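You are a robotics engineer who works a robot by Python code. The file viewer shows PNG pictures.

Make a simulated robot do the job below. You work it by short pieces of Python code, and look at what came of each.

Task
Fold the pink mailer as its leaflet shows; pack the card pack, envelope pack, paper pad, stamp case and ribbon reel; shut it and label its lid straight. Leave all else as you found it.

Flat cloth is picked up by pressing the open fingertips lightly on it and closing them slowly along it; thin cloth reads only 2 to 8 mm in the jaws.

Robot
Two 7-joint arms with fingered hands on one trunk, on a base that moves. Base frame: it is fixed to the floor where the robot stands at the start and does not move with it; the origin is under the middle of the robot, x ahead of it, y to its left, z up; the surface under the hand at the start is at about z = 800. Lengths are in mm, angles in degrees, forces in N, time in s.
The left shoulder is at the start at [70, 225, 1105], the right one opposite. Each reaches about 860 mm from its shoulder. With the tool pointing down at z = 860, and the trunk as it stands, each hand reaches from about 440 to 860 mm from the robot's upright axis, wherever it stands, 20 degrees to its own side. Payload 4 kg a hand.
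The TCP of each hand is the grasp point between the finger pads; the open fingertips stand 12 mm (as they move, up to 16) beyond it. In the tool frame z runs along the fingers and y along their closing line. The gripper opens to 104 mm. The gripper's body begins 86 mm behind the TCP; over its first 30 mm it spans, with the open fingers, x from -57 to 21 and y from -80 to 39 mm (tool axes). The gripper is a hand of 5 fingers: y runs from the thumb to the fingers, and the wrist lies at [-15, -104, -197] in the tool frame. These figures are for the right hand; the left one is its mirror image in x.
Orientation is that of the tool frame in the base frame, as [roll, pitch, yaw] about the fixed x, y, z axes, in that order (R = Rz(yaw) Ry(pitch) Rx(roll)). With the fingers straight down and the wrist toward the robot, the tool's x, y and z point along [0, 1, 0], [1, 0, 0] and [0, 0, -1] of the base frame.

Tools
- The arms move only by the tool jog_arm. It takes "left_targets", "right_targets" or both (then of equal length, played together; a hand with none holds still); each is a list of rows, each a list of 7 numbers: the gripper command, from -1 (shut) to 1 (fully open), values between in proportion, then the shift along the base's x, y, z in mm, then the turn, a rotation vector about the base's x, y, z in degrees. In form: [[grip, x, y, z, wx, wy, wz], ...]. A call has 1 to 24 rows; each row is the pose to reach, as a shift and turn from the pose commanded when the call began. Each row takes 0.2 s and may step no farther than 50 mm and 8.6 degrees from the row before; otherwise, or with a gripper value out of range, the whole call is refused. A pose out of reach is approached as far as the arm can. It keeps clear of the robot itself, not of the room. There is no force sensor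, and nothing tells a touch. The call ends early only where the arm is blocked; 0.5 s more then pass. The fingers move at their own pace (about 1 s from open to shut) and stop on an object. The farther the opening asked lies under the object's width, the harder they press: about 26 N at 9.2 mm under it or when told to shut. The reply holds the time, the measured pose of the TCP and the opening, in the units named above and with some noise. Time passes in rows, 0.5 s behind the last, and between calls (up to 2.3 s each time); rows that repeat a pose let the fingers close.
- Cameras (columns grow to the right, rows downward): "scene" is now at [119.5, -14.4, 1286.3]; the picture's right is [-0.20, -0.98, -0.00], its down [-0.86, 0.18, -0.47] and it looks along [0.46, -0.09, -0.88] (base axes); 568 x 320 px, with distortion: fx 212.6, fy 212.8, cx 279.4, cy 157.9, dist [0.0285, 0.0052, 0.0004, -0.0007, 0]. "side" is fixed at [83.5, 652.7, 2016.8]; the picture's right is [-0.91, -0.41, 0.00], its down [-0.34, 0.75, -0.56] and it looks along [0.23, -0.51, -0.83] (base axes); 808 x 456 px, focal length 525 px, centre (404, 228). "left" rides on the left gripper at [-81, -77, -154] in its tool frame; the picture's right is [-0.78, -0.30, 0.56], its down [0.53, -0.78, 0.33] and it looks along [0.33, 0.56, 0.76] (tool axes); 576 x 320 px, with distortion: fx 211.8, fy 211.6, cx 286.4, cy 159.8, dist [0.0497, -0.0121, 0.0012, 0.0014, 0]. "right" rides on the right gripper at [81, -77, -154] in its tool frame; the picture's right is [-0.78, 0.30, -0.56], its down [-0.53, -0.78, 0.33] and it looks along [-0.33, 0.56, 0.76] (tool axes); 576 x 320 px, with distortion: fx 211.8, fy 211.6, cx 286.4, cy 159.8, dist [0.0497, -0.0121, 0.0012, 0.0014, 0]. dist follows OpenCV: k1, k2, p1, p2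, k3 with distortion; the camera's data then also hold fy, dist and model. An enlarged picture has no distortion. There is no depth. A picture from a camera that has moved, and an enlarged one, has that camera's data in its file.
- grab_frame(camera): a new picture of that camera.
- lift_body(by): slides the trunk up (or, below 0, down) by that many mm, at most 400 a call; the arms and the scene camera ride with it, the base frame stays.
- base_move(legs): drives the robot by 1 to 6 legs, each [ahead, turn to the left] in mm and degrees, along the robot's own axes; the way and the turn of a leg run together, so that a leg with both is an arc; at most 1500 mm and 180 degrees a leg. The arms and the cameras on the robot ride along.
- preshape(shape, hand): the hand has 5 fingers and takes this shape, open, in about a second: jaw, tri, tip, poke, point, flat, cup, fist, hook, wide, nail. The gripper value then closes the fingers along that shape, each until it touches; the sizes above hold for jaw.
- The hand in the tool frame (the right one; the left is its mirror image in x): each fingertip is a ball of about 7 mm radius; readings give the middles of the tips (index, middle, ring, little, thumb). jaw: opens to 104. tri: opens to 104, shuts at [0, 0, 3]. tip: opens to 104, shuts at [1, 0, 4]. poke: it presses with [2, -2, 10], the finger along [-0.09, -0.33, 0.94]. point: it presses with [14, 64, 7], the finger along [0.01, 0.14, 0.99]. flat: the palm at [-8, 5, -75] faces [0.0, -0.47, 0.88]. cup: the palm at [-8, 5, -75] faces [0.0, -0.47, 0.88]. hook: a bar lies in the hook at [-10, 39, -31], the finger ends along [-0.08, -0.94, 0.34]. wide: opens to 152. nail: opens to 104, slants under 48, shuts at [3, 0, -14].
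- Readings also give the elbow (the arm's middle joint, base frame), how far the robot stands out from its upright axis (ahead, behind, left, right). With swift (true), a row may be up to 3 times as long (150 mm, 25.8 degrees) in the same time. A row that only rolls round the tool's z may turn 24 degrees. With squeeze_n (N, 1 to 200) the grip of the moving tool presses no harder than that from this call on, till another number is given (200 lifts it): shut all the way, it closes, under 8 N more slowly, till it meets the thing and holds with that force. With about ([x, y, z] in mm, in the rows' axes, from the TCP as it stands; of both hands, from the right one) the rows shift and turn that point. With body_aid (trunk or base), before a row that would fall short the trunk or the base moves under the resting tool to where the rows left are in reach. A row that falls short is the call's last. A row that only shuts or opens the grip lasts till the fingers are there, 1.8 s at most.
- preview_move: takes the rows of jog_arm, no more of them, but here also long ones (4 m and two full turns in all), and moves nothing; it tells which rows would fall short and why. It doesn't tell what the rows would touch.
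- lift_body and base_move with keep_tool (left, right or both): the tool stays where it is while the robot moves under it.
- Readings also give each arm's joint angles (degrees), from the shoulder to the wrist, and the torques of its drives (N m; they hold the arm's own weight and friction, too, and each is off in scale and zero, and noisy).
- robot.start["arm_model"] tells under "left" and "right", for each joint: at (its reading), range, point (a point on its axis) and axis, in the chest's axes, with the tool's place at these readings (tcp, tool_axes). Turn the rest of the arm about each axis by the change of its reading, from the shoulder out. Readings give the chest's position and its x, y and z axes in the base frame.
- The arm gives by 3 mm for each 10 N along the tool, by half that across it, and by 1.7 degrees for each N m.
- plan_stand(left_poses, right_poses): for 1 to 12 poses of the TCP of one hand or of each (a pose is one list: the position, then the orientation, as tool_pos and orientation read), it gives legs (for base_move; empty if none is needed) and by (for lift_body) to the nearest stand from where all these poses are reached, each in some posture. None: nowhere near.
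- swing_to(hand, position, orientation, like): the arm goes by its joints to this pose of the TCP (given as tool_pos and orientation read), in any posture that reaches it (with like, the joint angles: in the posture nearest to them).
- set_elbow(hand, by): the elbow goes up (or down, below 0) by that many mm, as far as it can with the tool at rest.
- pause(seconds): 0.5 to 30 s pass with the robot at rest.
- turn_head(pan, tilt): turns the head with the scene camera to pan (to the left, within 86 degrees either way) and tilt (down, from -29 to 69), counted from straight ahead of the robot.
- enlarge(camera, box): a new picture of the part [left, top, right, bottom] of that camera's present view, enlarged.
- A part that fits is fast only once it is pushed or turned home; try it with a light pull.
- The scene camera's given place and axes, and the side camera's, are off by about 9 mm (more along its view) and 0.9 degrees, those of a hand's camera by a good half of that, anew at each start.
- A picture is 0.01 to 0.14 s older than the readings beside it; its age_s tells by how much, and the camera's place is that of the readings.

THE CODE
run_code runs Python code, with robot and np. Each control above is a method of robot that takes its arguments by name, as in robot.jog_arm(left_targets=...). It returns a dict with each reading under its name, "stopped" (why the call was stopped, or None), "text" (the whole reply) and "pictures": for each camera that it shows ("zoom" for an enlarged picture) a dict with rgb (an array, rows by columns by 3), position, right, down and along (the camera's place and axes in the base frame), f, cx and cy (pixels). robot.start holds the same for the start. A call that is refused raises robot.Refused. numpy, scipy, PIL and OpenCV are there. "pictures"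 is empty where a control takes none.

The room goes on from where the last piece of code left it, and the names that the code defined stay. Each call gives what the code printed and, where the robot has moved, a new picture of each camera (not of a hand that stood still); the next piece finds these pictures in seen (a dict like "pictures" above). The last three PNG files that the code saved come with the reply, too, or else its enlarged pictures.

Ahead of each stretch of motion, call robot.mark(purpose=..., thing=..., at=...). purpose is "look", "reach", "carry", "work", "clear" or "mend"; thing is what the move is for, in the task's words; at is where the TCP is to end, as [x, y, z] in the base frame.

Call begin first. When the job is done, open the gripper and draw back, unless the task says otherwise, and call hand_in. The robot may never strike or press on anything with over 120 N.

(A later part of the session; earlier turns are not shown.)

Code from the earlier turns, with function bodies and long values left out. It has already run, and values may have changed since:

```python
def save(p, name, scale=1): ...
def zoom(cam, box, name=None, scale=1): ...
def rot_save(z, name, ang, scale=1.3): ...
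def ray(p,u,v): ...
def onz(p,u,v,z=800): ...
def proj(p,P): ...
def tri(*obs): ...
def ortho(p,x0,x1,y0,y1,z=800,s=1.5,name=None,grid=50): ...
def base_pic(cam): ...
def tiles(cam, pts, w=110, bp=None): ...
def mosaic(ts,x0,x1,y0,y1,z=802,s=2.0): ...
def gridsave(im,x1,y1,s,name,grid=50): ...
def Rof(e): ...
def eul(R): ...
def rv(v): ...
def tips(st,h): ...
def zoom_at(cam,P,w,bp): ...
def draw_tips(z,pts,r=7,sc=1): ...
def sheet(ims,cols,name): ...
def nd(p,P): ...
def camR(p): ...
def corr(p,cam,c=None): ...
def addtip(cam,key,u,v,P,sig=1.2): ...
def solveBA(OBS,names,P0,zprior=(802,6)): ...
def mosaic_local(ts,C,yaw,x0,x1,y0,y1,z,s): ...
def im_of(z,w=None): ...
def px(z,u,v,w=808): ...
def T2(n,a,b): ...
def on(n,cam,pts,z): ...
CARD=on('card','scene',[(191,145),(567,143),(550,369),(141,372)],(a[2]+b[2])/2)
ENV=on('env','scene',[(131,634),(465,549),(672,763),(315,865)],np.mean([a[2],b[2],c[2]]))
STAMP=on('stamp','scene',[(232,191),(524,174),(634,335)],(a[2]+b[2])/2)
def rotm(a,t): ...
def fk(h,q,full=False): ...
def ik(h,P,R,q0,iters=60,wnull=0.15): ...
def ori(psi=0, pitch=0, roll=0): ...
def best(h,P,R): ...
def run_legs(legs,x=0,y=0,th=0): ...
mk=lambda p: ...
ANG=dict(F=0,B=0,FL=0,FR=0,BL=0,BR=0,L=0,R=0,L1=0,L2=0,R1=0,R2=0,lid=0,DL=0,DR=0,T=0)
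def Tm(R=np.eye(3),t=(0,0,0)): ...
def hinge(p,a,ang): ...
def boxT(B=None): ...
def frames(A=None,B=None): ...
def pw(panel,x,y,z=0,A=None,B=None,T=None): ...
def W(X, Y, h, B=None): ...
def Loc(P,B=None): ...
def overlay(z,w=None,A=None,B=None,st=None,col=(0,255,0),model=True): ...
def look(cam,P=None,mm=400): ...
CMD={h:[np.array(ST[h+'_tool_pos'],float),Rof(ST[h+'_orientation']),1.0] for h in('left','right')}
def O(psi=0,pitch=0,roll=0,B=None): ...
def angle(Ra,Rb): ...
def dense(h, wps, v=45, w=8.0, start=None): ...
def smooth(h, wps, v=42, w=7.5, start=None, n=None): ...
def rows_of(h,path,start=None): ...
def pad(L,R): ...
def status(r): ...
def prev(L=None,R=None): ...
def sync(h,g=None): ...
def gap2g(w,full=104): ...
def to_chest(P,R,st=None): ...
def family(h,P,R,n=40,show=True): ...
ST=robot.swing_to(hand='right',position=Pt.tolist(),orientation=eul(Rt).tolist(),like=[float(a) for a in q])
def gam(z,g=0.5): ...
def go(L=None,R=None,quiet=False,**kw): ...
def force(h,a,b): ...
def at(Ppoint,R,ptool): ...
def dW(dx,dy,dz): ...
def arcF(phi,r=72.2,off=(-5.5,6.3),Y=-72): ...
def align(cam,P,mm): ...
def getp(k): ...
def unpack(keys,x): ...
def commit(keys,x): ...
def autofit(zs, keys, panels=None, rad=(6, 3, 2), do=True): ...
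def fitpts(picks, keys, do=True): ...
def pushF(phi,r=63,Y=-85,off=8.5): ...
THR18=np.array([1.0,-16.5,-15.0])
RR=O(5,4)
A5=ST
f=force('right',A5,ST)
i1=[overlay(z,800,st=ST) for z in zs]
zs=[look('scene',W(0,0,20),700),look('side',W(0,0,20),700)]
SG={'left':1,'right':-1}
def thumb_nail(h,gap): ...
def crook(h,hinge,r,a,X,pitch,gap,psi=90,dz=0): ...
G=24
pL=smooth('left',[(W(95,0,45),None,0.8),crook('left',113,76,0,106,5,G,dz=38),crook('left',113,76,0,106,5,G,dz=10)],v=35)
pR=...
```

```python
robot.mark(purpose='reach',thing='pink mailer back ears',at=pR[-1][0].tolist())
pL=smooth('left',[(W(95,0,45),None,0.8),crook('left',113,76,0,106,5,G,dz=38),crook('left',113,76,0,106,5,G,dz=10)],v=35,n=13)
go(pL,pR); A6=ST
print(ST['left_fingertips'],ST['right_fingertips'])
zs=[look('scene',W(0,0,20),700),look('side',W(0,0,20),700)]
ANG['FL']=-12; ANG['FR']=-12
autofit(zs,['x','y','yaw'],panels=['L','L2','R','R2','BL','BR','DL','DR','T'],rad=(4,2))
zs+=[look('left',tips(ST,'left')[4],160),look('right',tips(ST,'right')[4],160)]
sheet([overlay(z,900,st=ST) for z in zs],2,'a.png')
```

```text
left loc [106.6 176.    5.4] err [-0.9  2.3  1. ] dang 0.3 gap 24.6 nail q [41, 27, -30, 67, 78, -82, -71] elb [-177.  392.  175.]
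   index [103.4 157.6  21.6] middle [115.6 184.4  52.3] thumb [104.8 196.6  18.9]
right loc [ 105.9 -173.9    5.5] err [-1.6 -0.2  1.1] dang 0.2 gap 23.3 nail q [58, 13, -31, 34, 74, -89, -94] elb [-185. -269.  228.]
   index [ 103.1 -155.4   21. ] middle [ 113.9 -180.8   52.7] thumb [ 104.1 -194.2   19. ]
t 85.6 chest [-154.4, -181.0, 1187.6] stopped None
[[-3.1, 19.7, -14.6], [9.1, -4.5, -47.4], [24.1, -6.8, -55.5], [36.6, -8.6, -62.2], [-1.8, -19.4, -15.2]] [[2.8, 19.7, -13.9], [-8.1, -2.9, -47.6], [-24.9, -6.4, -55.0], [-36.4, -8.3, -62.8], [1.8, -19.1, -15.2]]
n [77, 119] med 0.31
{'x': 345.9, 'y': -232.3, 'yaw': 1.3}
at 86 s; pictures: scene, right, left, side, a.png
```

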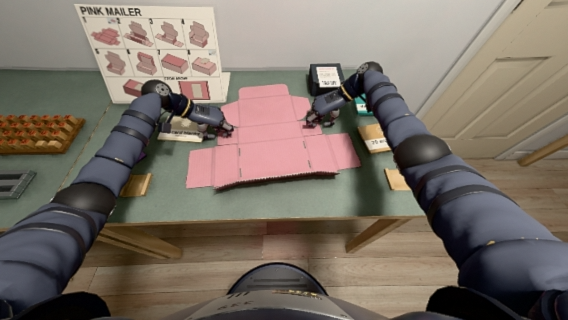

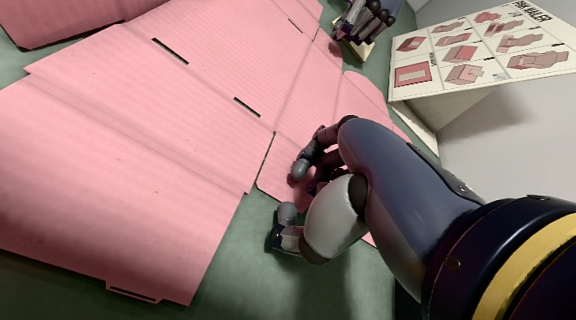

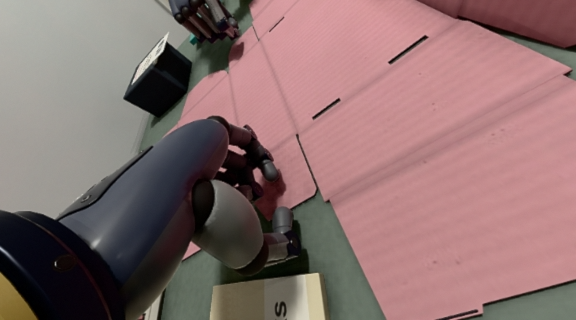

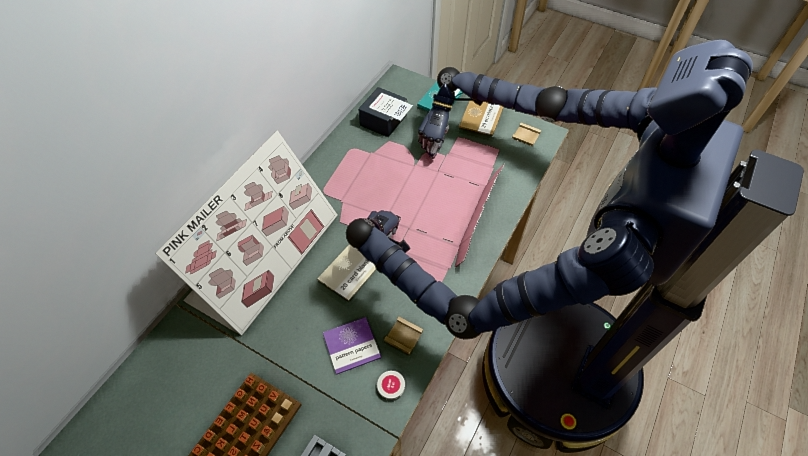

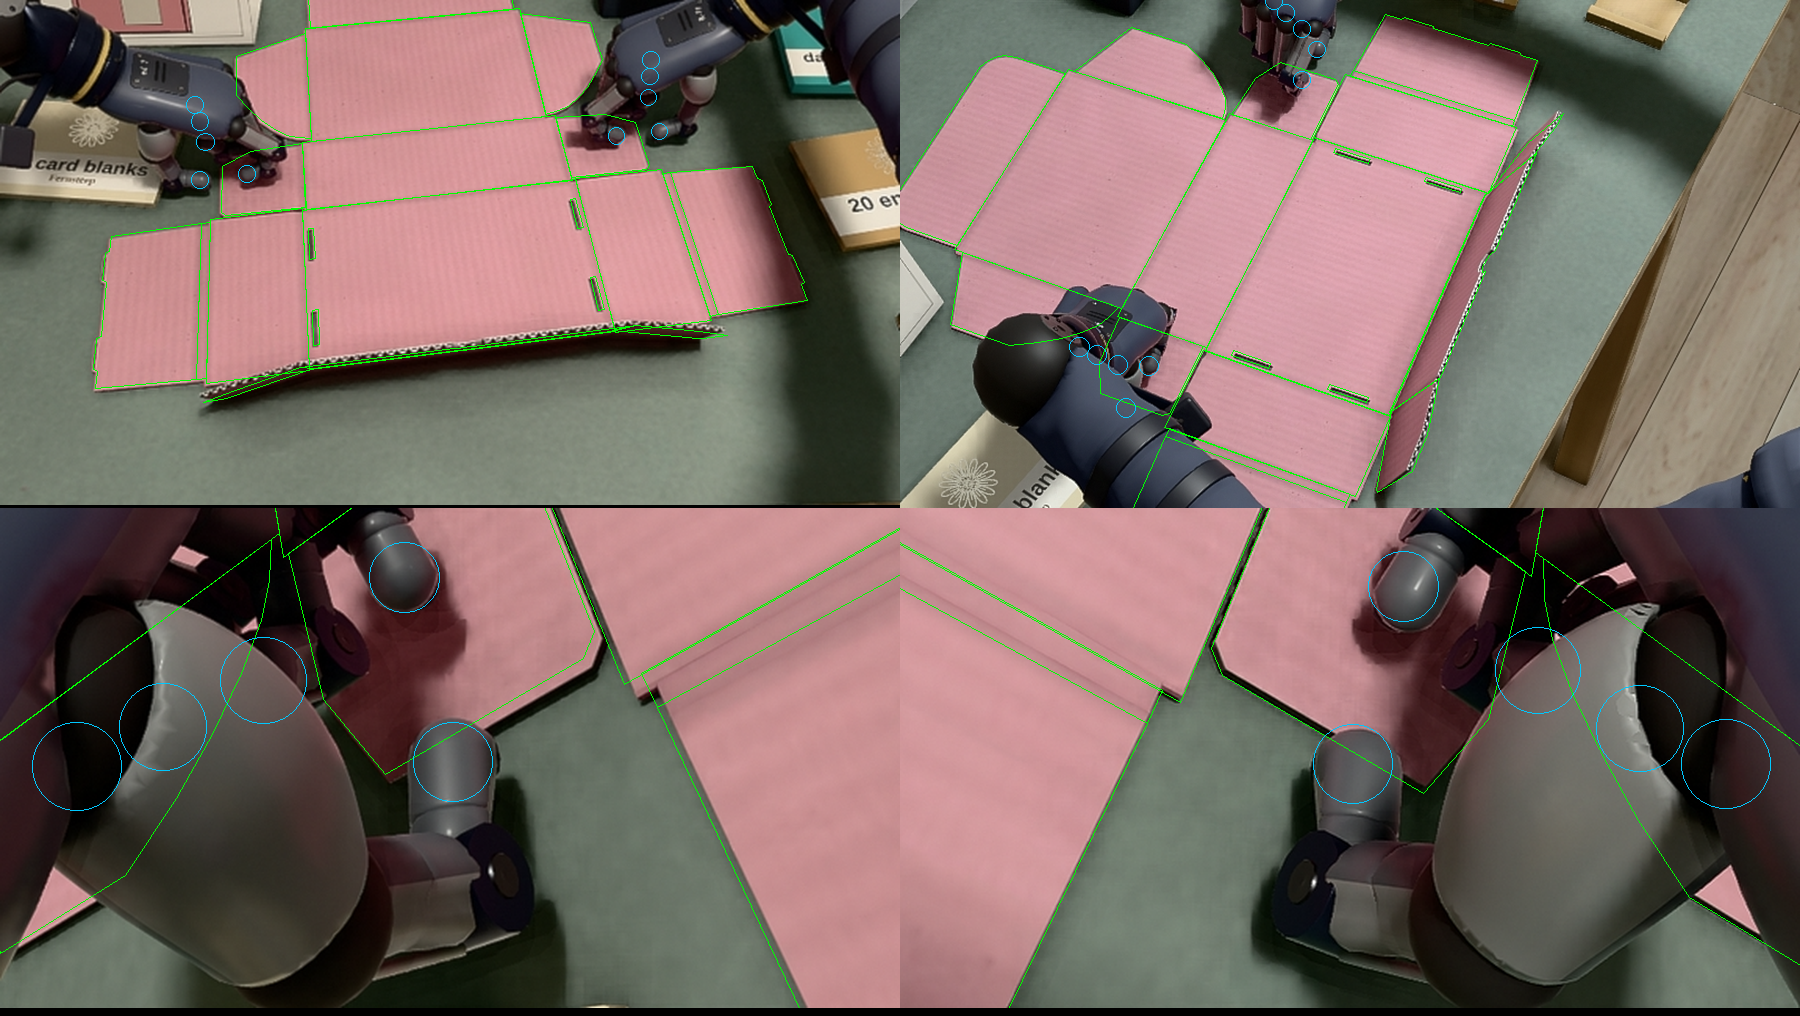

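```python
ANG['F']=66.5; ANG['FL']=-14; ANG['FR']=-14
def both(fn): return [dense(h,fn(h)) for h in('left','right')]
robot.mark(purpose='work',thing='pink mailer back ears',at=crook('right',113,62,128,106,20,G)[0].tolist())
go(*both(lambda h:[crook(h,113,74,0,106,5,G,dz=2),crook(h,113,73,0,106,5,G,dz=-1.8),crook(h,113,69,0,106,5,G,dz=-1.8),crook(h,113,65.5,0,106,5,G,dz=-1.8),crook(h,113,65.5,0,106,5,G,dz=-1.2)]
   +[crook(h,113,66,a,106,5,G) for a in (1.5,4,8,13,19,25)]))
for h in SG: print(force(h,A6,ST))
ANG['BL']=ANG['BR']=24
zs=[look('scene',W(60,0,20),600),look('side',W(60,0,20),600),look('left',tips(ST,'left')[4],200),look('right',tips(ST,'right')[4],200)]
sheet([overlay(z,900,st=ST) for z in zs],2,'a.png')
```

```text
left loc [106.3 161.6  23.7] err [-1.2  4.1  1.5] dang 0.2 gap 25.2 nail q [42, 26, -30, 69, 78, -82, -68] elb [-169.  388.  178.]
   index [104.7 142.4  38.2] middle [115.3 170.2  70.6] thumb [103.1 182.9  37.6]
right loc [ 107.9 -159.8   22.4] err [ 0.4 -2.3  0.2] dang 0.5 gap 24.7 nail q [57, 13, -30, 39, 74, -90, -90] elb [-186. -269.  226.]
   index [ 106.3 -141.6   37.4] middle [ 116.5 -167.4   69. ] thumb [ 105.2 -181.9   35.2]
t 88.2 chest [-154.9, -181.0, 1187.7] stopped None
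(array([0.21, 8.44, 2.88]), array([-0.79, -5.19, -1.77,  0.92,  1.09,  0.51,  0.06]))
(array([ 0.42, -9.04,  2.72]), array([-1.76, -6.27, -0.67,  0.38,  1.35,  0.  ,  0.05]))
at 88 s; pictures: scene, right, left, side, a.png
```

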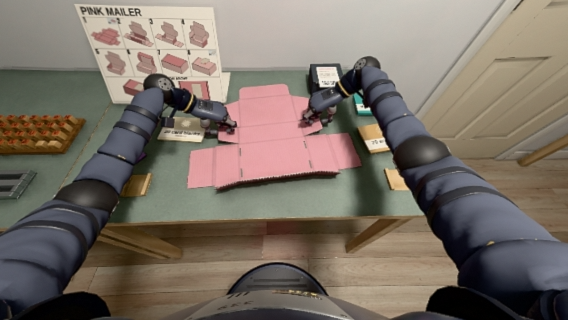

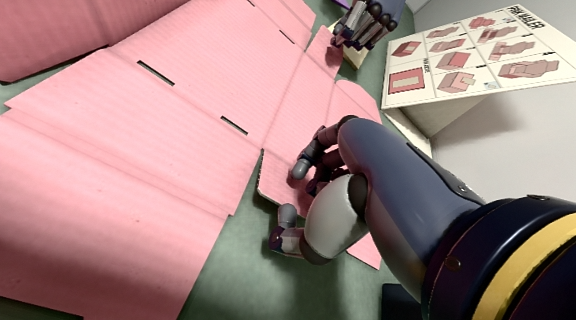

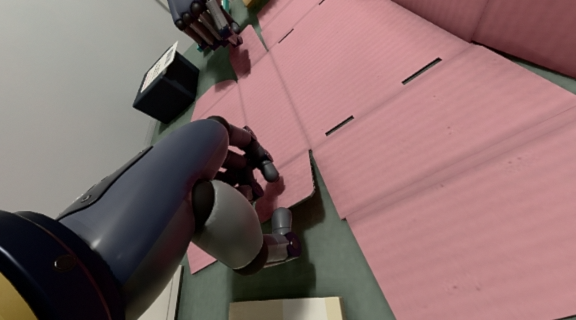

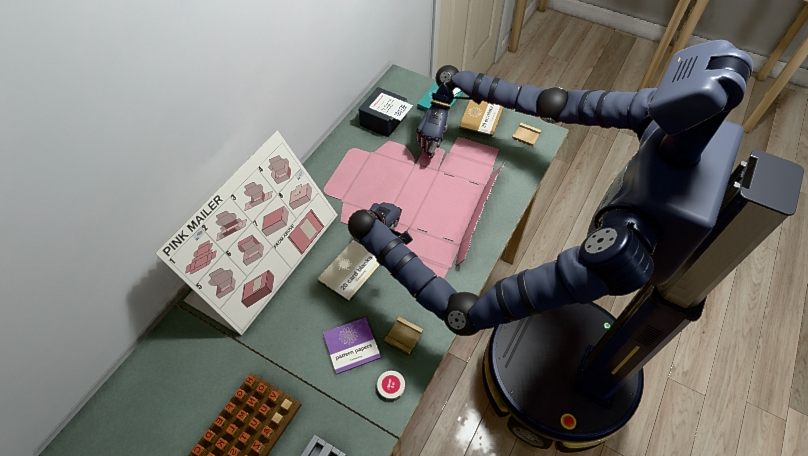

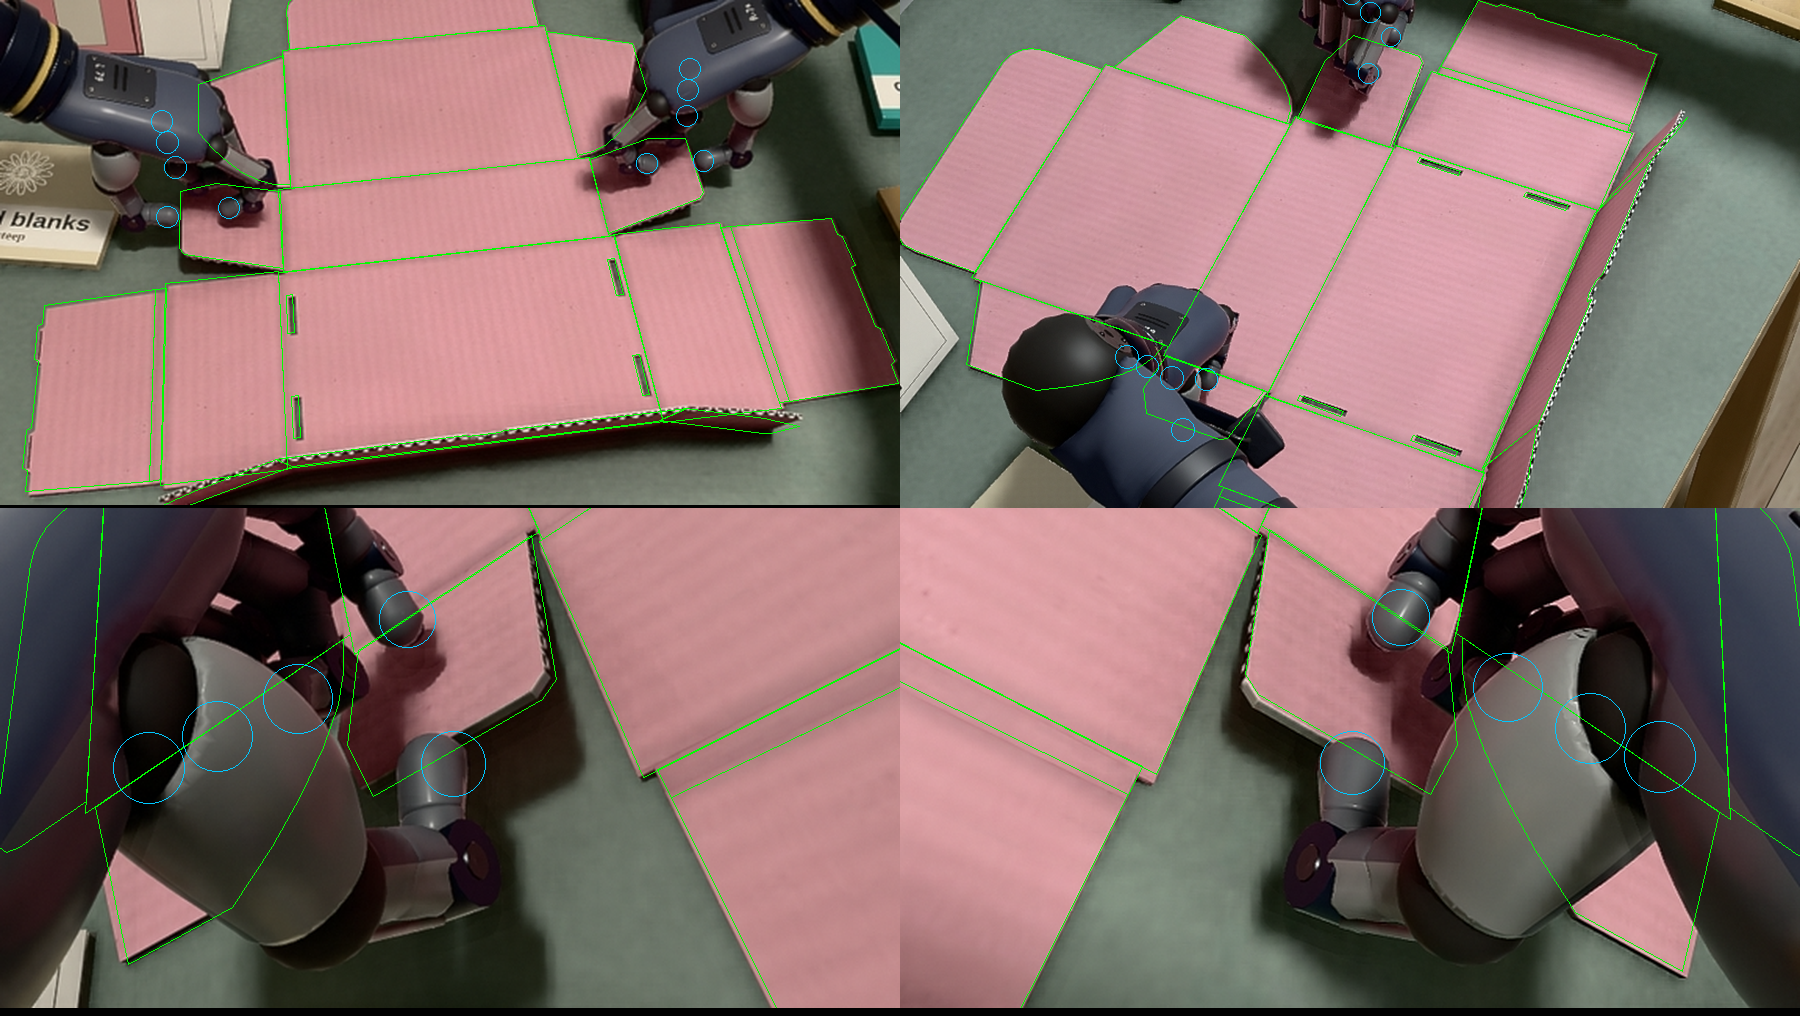

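```python
seq=[(34,67,5),(44,67.5,5),(55,67.5,6),(66,67.5,8),(77,67.5,10),(88,67,12),(99,66.5,14),(110,65.5,16),(120,64,18),(130,62.5,20)]
pL,pR=both(lambda h:[crook(h,113,r_,a,106,p,G) for a,r_,p in seq])
r=prev(pL,pR)
if not any('short' in k for k in r):
    go(pL,pR)
    for h in SG: print(force(h,A6,ST))
    ANG['BL']=ANG['BR']=130
    zs=[look('scene',W(60,0,20),500),look('side',W(60,0,20),500),look('left',tips(ST,'left')[4],200),look('right',tips(ST,'right')[4],200)]
    sheet([overlay(z,900,st=ST) for z in zs],2,'a.png')
```

```text
every row is in reach
left fingertips at the last pose, as now bent (base frame): [[450.0, -188.0, 866.0], [461.0, -153.0, 891.0], [476.0, -147.0, 898.0], [487.0, -144.0, 903.0], [450.0, -149.0, 855.0]]
right fingertips at the last pose, as now bent (base frame): [[452.0, -273.0, 866.0], [464.0, -306.0, 890.0], [480.0, -311.0, 896.0], [491.0, -314.0, 903.0], [453.0, -311.0, 854.0]]
left loc [106.2  54.6  47.5] err [-1.3 -1.7  1.1] dang 0.1 gap 24.4 nail q [42, 17, -26, 66, 82, -76, -69] elb [-164.  336.  160.]
   index [104.6  39.8  66.5] middle [115.3  74.9  90.6] thumb [104.2  80.6  53.4]
right loc [109.2 -55.   48. ] err [1.7 1.3 1.6] dang 0.3 gap 25.0 nail q [54, 6, -24, 40, 80, -88, -87] elb [-186. -234.  209.]
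   index [107.6 -41.6  67.3] middle [117.9 -74.8  90.8] thumb [107.2 -81.4  54.6]
t 90.7 chest [-154.1, -180.9, 1187.6] stopped None
(array([-0.06,  4.11,  1.15]), array([-0.12, -2.63, -0.98,  1.07,  0.14,  0.16, -0.01]))
(array([-0.17, -2.5 ,  0.47]), array([-0.51, -1.73, -0.11,  0.59,  0.21,  0.07,  0.  ]))
at 91 s; pictures: scene, right, left, side, a.png
```

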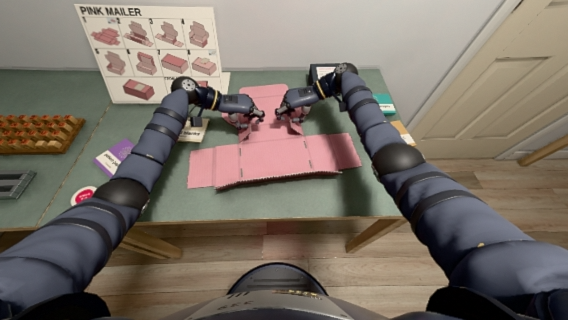

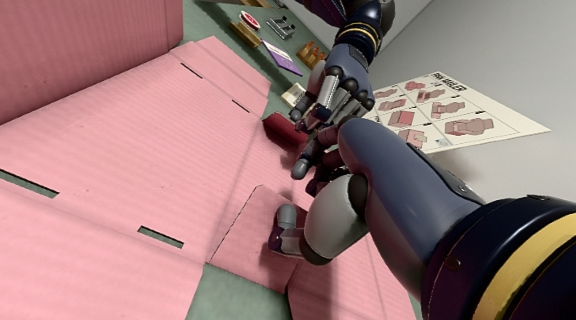

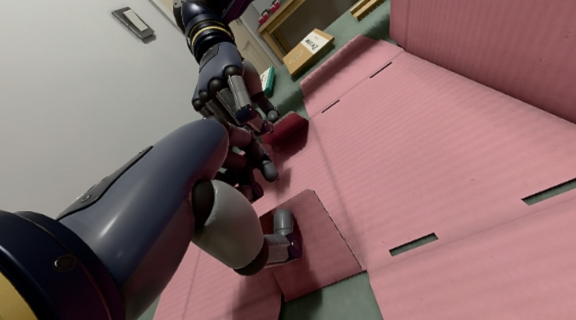

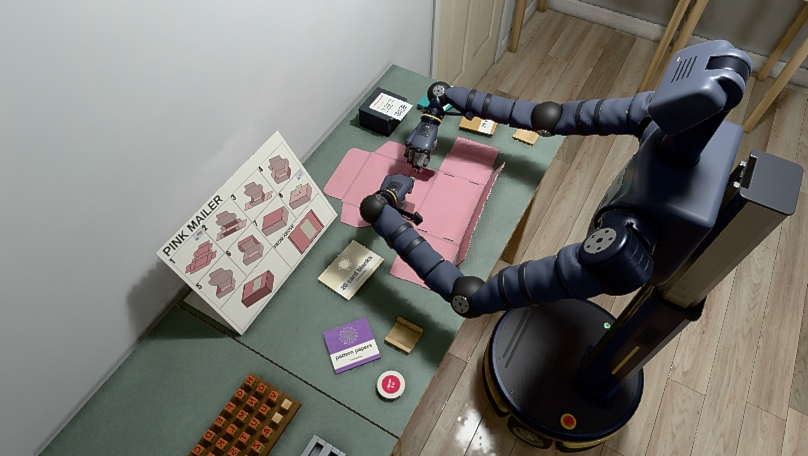

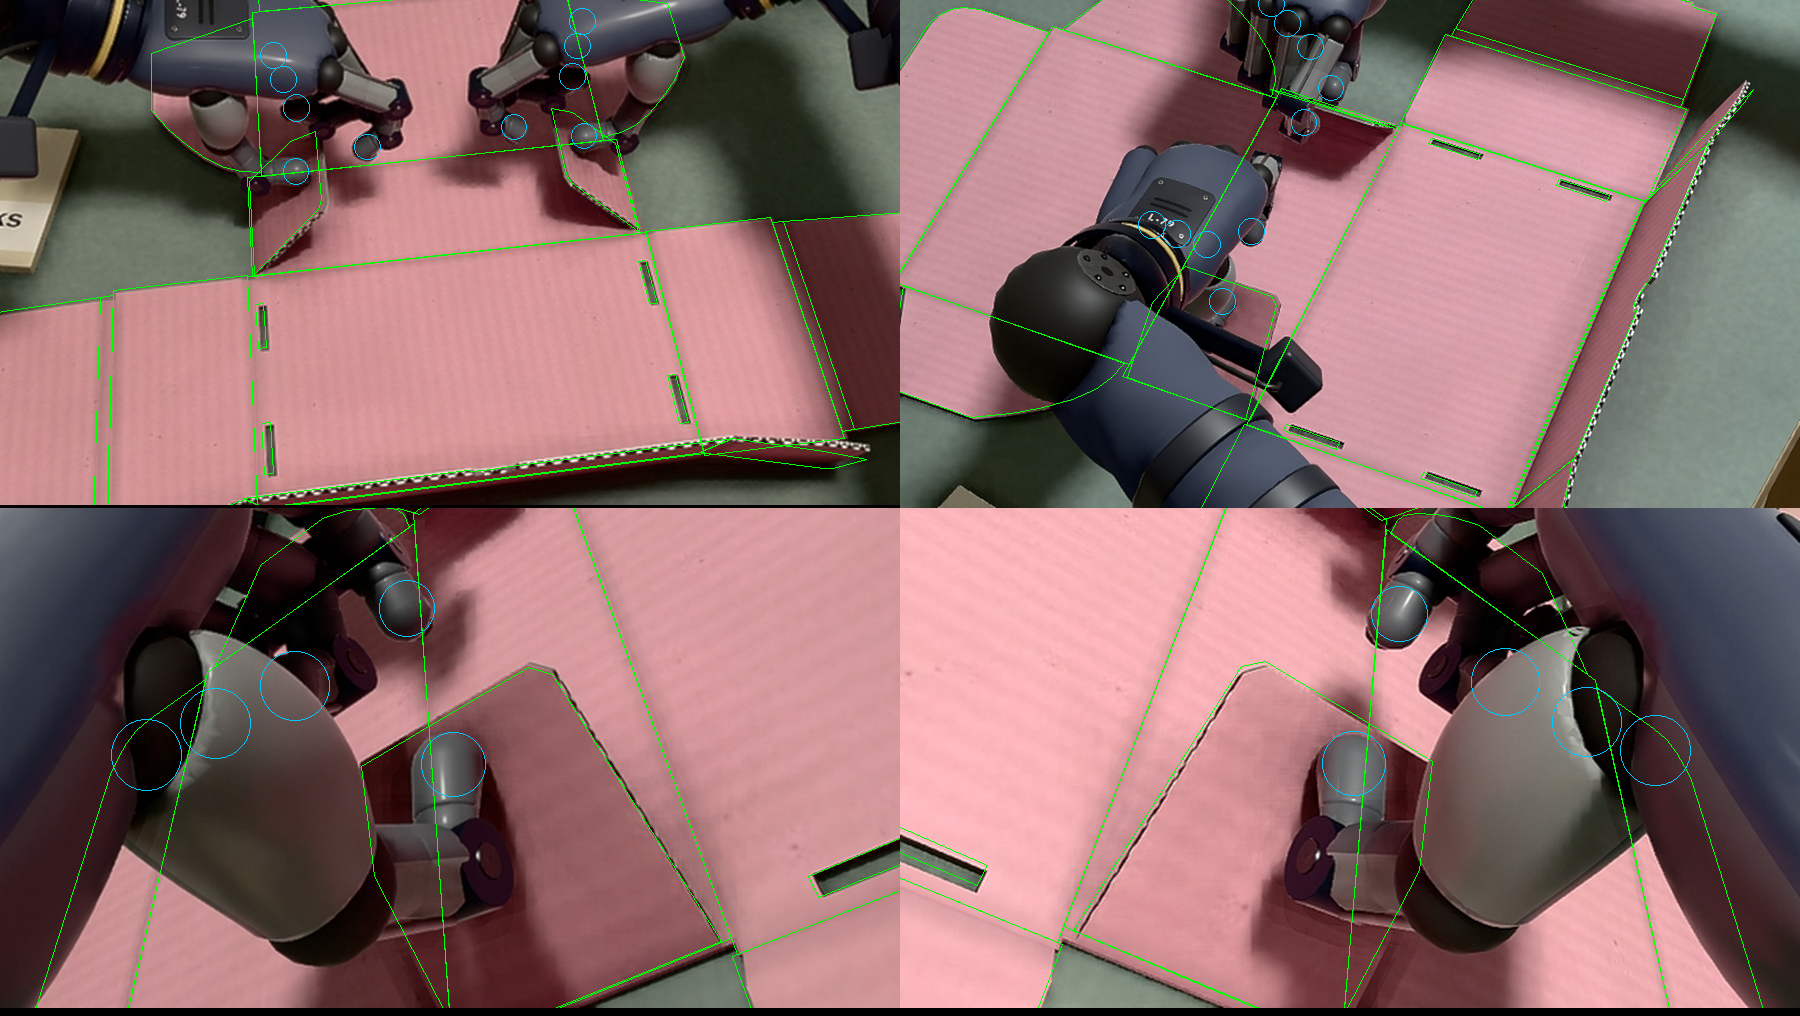

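```python
def ballp(h,hinge,r,a,X,pitch,gap,off=8.4,psi=90,z0=1):
    s=SG[h]; a_=np.radians(a); R=O(-s*psi,pitch)
    return (at(W(X,s*(hinge+r*np.cos(a_)+off*np.sin(a_)),z0+r*np.sin(a_)-off*np.cos(a_)),R,thumb_nail(h,gap)),R,gap2g(gap))
pL,pR=both(lambda h:[ballp(h,113,60,a,106,p,G) for a,p in ((137,20),(124,19),(106,17),(88,15),(72,13),(60,12))])
for h,p in (('left',pL),('right',pR)):
    p+=smooth(h,[ballp(h,113,95,62,104,10,G),crook(h,198.5,60,0,20,6,G,dz=80),crook(h,198.5,78,0,-58,5,G,dz=42),crook(h,198.5,78.5,0,-61,5,G,dz=12)],start=p[-1],v=38)
r=prev(pL,pR)
if not any('short' in k for k in r):
    go(pL[:6],pR[:6],quiet=True)
    robot.mark(purpose='reach',thing='pink mailer side flaps',at=pR[-1][0].tolist())
    go(pL[6:],pR[6:]); A6=ST
    ANG['BL']=ANG['BR']=67
    zs=[look('scene',W(0,0,20),750),look('side',W(0,0,20),750)]
    autofit(zs,['x','y','yaw'],panels=['L','L2','R','R2','DL','DR','T'],rad=(4,2))
    zs+=[look('left',tips(ST,'left')[4],160),look('right',tips(ST,'right')[4],160)]
    sheet([overlay(z,900,st=ST) for z in zs],2,'a.png')
```

```text
every row is in reach
left fingertips at the last pose, as now bent (base frame): [[279.0, 9.0, 822.0], [289.0, 36.0, 855.0], [305.0, 40.0, 862.0], [316.0, 42.0, 868.0], [278.0, 51.0, 820.0]]
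right fingertips at the last pose, as now bent (base frame): [[290.0, -478.0, 822.0], [302.0, -503.0, 853.0], [318.0, -506.0, 861.0], [329.0, -508.0, 868.0], [291.0, -518.0, 820.0]]
left loc [-59.5 259.9   5.2] err [ 0.  -1.8 -1.2] dang 0.3 gap 23.3 nail q [6, 48, -13, 105, 86, -78, -64] elb [-323.  510.  167.]
   index [-61.1 240.7  19.8] middle [-50.2 268.5  52. ] thumb [-61.6 281.2  17.9]
right loc [ -59.  -261.5    8.9] err [0.5 0.2 2.5] dang 0.1 gap 22.9 nail q [26, 38, -17, 83, 84, -96, -82] elb [-354. -381.  159.]
   index [ -60.6 -243.5   24. ] middle [ -50.3 -269.4   55.4] thumb [ -61.3 -282.6   22.6]
t 95.2 chest [-153.9, -181.0, 1188.1] stopped None
n [83, 162] med 0.54
{'x': 345.8, 'y': -234.1, 'yaw': 1.6}
at 95 s; pictures: scene, right, left, side, a.png
```

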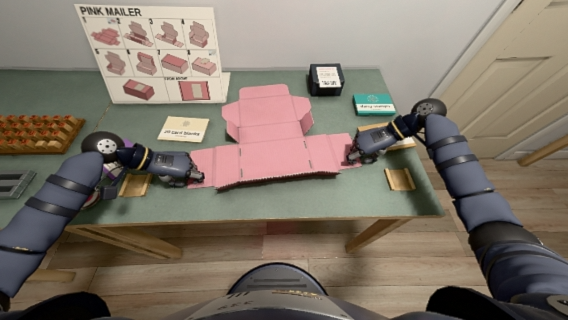

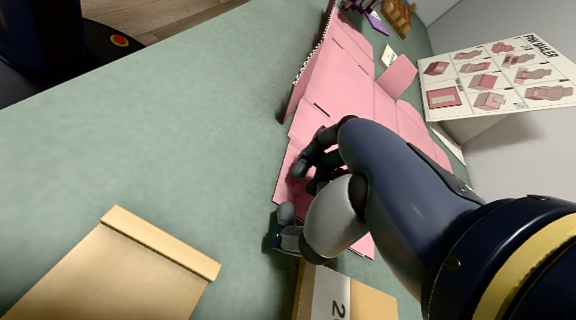

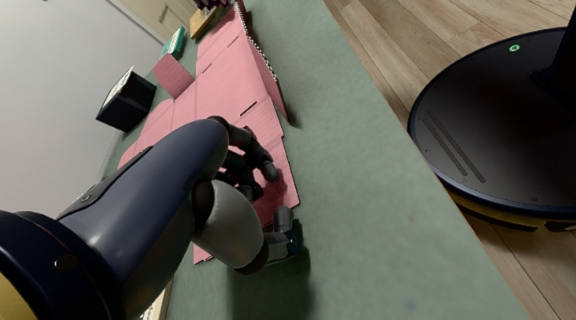

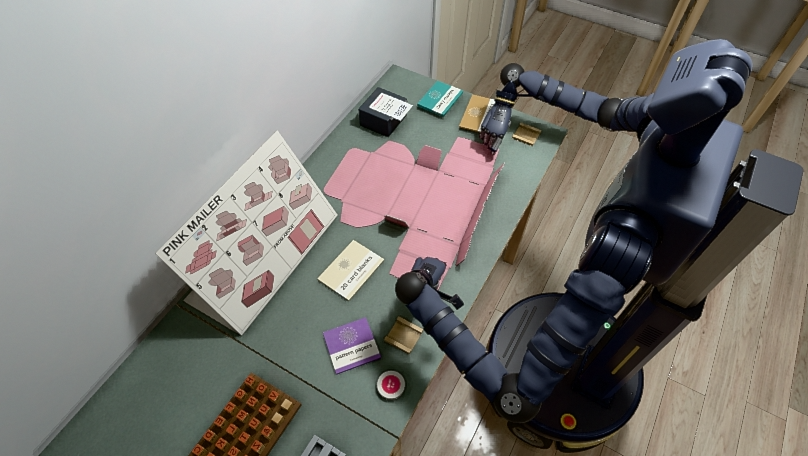

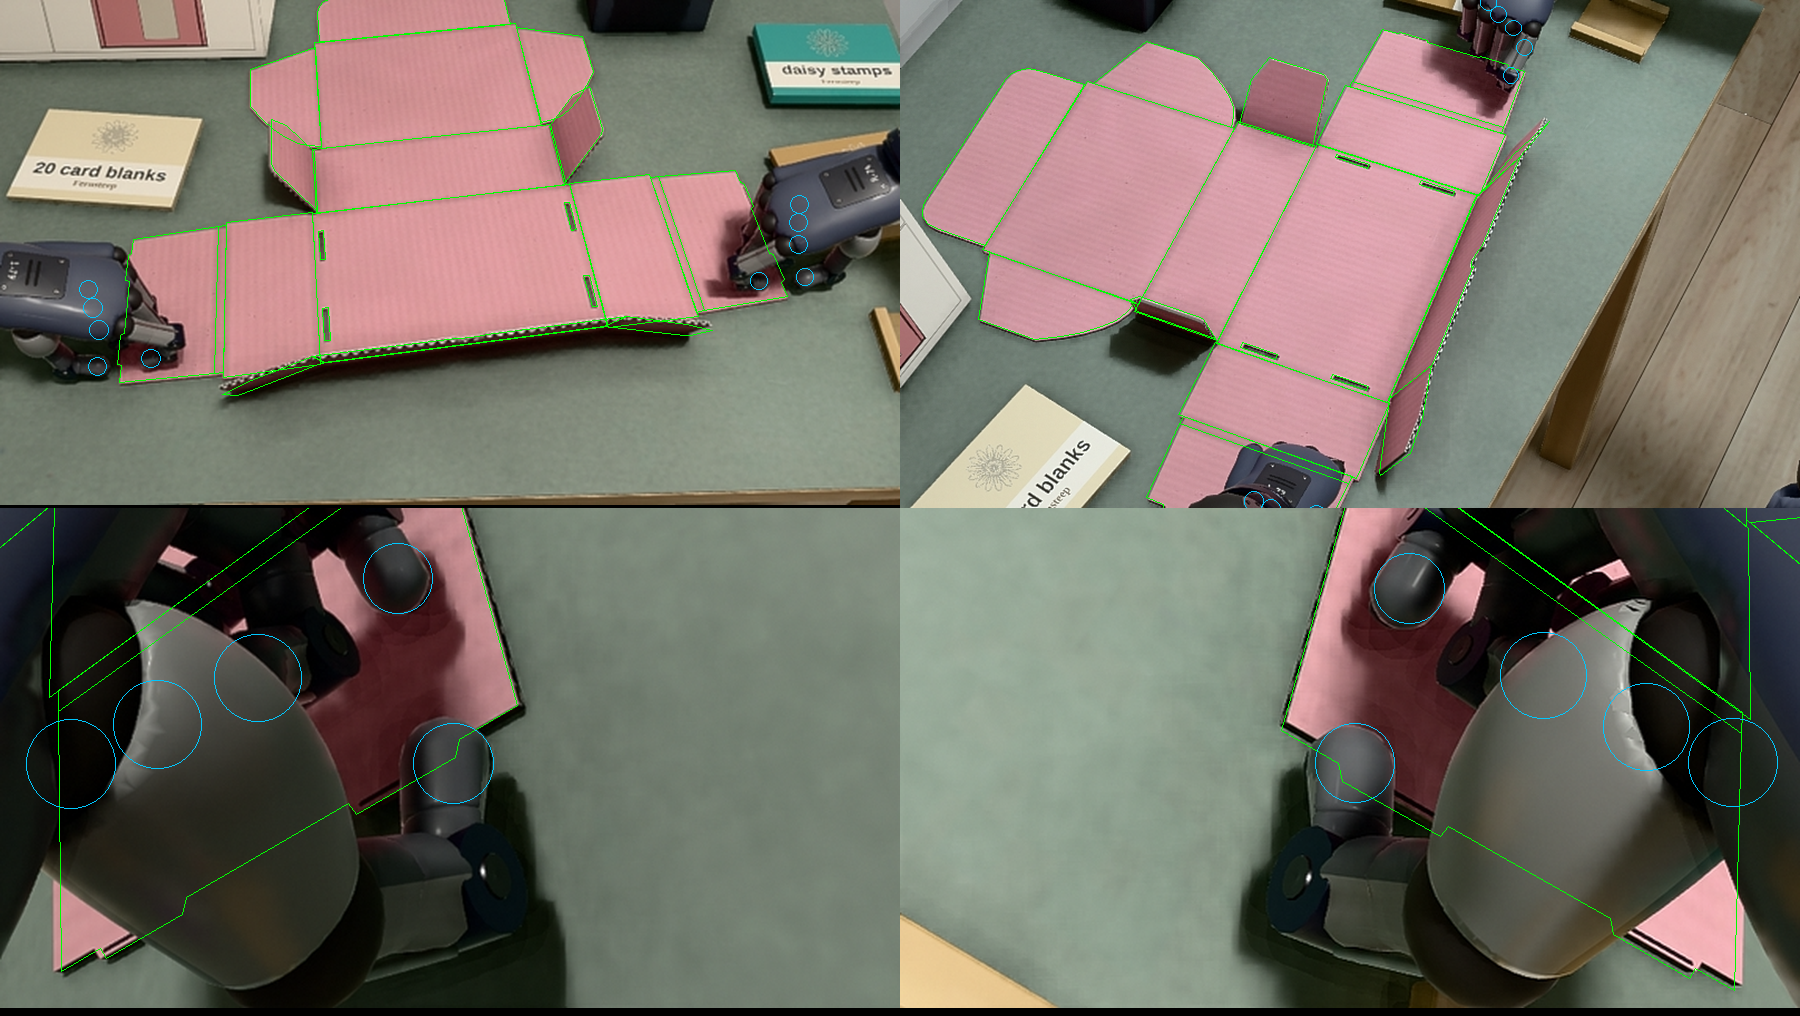

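```python
XS=-60.5
robot.mark(purpose='work',thing='pink mailer side walls',at=crook('right',198.5,66,120,XS,18,G)[0].tolist())
go(*both(lambda h:[crook(h,198.5,77,0,XS,5,G,dz=3),crook(h,198.5,76,0,XS,5,G,dz=-2.2),crook(h,198.5,72,0,XS,5,G,dz=-2.2),crook(h,198.5,68.8,0,XS,5,G,dz=-2.2),crook(h,198.5,68.8,0,XS,5,G,dz=-1.4)]
   +[crook(h,198.5,69.3,a,XS,5,G) for a in (1.5,4,8,14,21,30)]))
for h in SG: print(force(h,A6,ST))
ANG['L2']=ANG['R2']=29
zs=[look('scene',W(0,0,20),750),look('side',W(0,0,20),750),look('left',tips(ST,'left')[4],240),look('right',tips(ST,'right')[4],240)]
sheet([overlay(z,900,st=ST) for z in zs],2,'a.png')
```

```text
left loc [-59.  247.   30.3] err [-0.   3.8  1.3] dang 0.2 gap 25.3 nail q [9, 48, -14, 109, 86, -79, -58] elb [-314.  515.  170.]
   index [-61.5 229.8  44.8] middle [-49.8 255.5  77.1] thumb [-61.  269.5  44. ]
right loc [ -59.5 -246.7   29.8] err [-0.5 -3.5  0.8] dang 0.5 gap 26.0 nail q [27, 37, -17, 87, 84, -97, -77] elb [-350. -376.  158.]
   index [ -61.1 -228.3   45.6] middle [ -50.1 -253.    76.6] thumb [ -61.1 -268.6   42.5]
t 97.8 chest [-155.3, -180.6, 1188.6] stopped None
(array([0.48, 9.78, 1.73]), array([ 0.77, -4.52, -2.35,  2.  ,  1.25,  0.76,  0.23]))
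(array([ -1.09, -10.03,   3.22]), array([-1.27, -5.52, -2.34,  1.01,  1.35,  0.64,  0.05]))
at 98 s; pictures: scene, right, left, side, a.png
```

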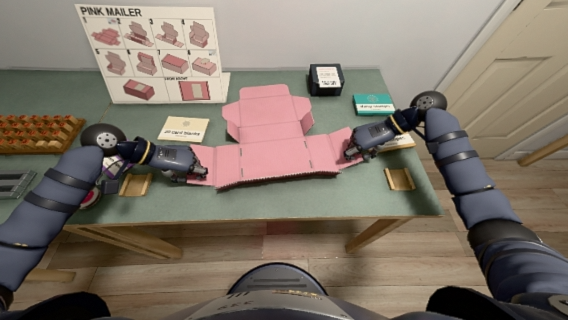

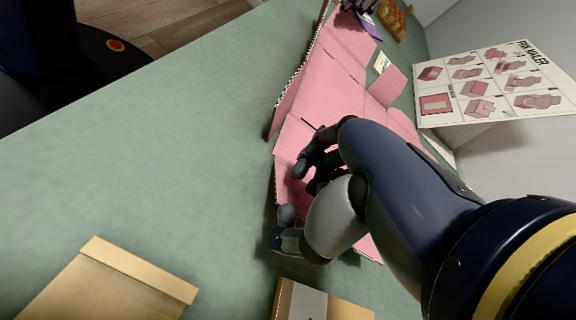

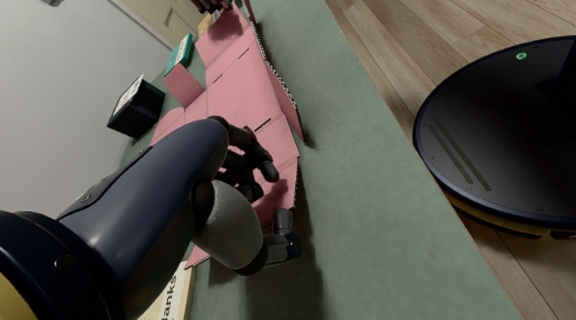

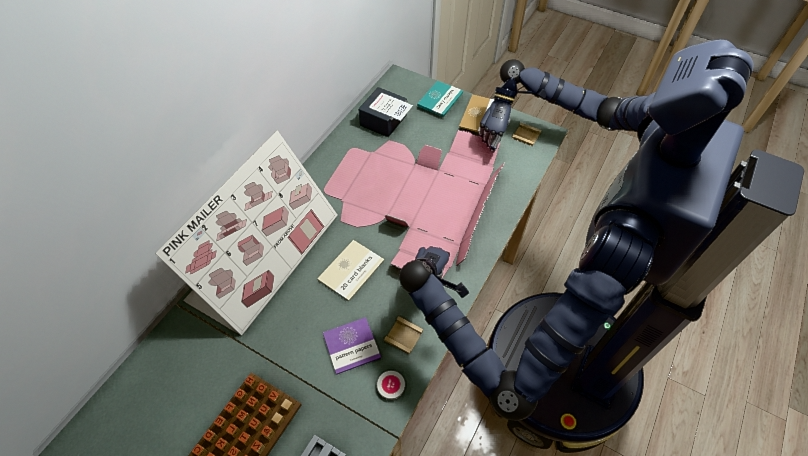

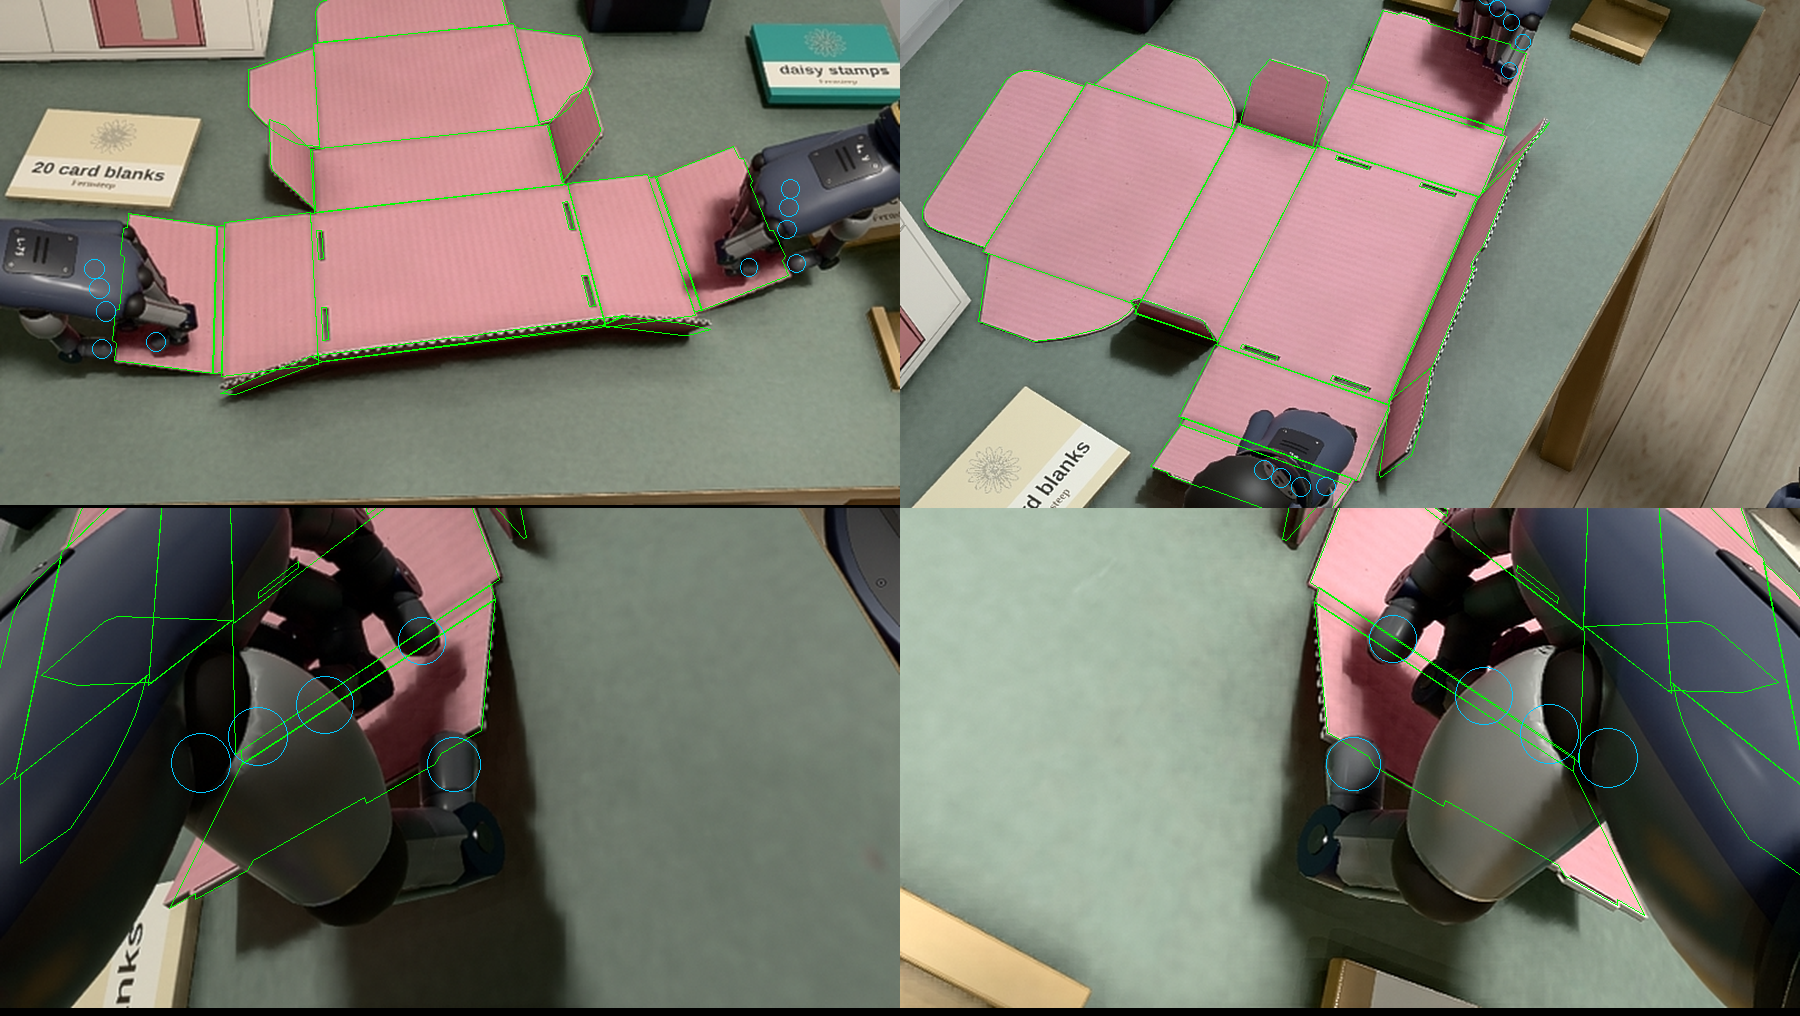

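```python
seq=[(40,70.3,5),(51,70.7,6),(62,71,7),(73,71.2,9),(84,71.2,11),(95,71,13),(105,70,15),(114,68.5,17),(122,67,18)]
pL,pR=both(lambda h:[crook(h,198.5,r_,a,XS,p,G) for a,r_,p in seq])
go(pL,pR)
ANG['L2']=ANG['R2']=120
zs=[look('scene',W(0,0,20),750),look('right',W(0,-170,30),300)]; i1=[overlay(z,900,st=ST) for z in zs]
go(*both(lambda h:[ballp(h,197,64,a,XS,p,G,z0=3) for a,p in ((110,17),(94,15),(78,13),(64,11),(52,10))]))
ANG['L2']=ANG['R2']=60
zs=[look('scene',W(0,0,20),750),look('side',W(0,0,20),750)]
sheet(i1+[overlay(z,900,st=ST) for z in zs],2,'a.png')
```

```text
left loc [-58.5 146.3  54.9] err [ 0.5 -0.3  0.1] dang 0.4 gap 23.9 nail q [12, 38, -17, 111, 86, -74, -55] elb [-298.  467.  134.]
   index [-61.2 132.8  72.9] middle [-49.4 165.1  98.6] thumb [-60.1 169.3  63.1]
right loc [ -57.9 -147.    55.8] err [ 1.1 -0.4  1. ] dang 0.2 gap 24.5 nail q [25, 30, -17, 92, 90, -93, -71] elb [-344. -342.  132.]
   index [ -59.6 -132.8   75.4] middle [ -48.3 -163.9   99.8] thumb [ -60.6 -171.    64. ]
t 100.0 chest [-155.0, -180.9, 1187.6] stopped None
left loc [-60.9 220.4  36.5] err [-1.9 -0.8 -0.6] dang 0.3 gap 23.9 nail q [9, 46, -14, 110, 88, -77, -59] elb [-312.  504.  162.]
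   index [-63.5 204.6  52.5] middle [-51.9 233.1  82.4] thumb [-62.6 242.1  47.8]
right loc [ -58.  -222.    36.7] err [ 1.  -0.7 -0.4] dang 0.1 gap 24.5 nail q [26, 36, -17, 87, 88, -96, -76] elb [-347. -369.  152.]
   index [ -59.7 -205.2   54.1] middle [ -48.4 -232.5   82.7] thumb [ -60.8 -244.6   48.2]
t 101.4 chest [-155.0, -180.9, 1187.6] stopped None
at 101 s; pictures: scene, right, left, side, a.png
```

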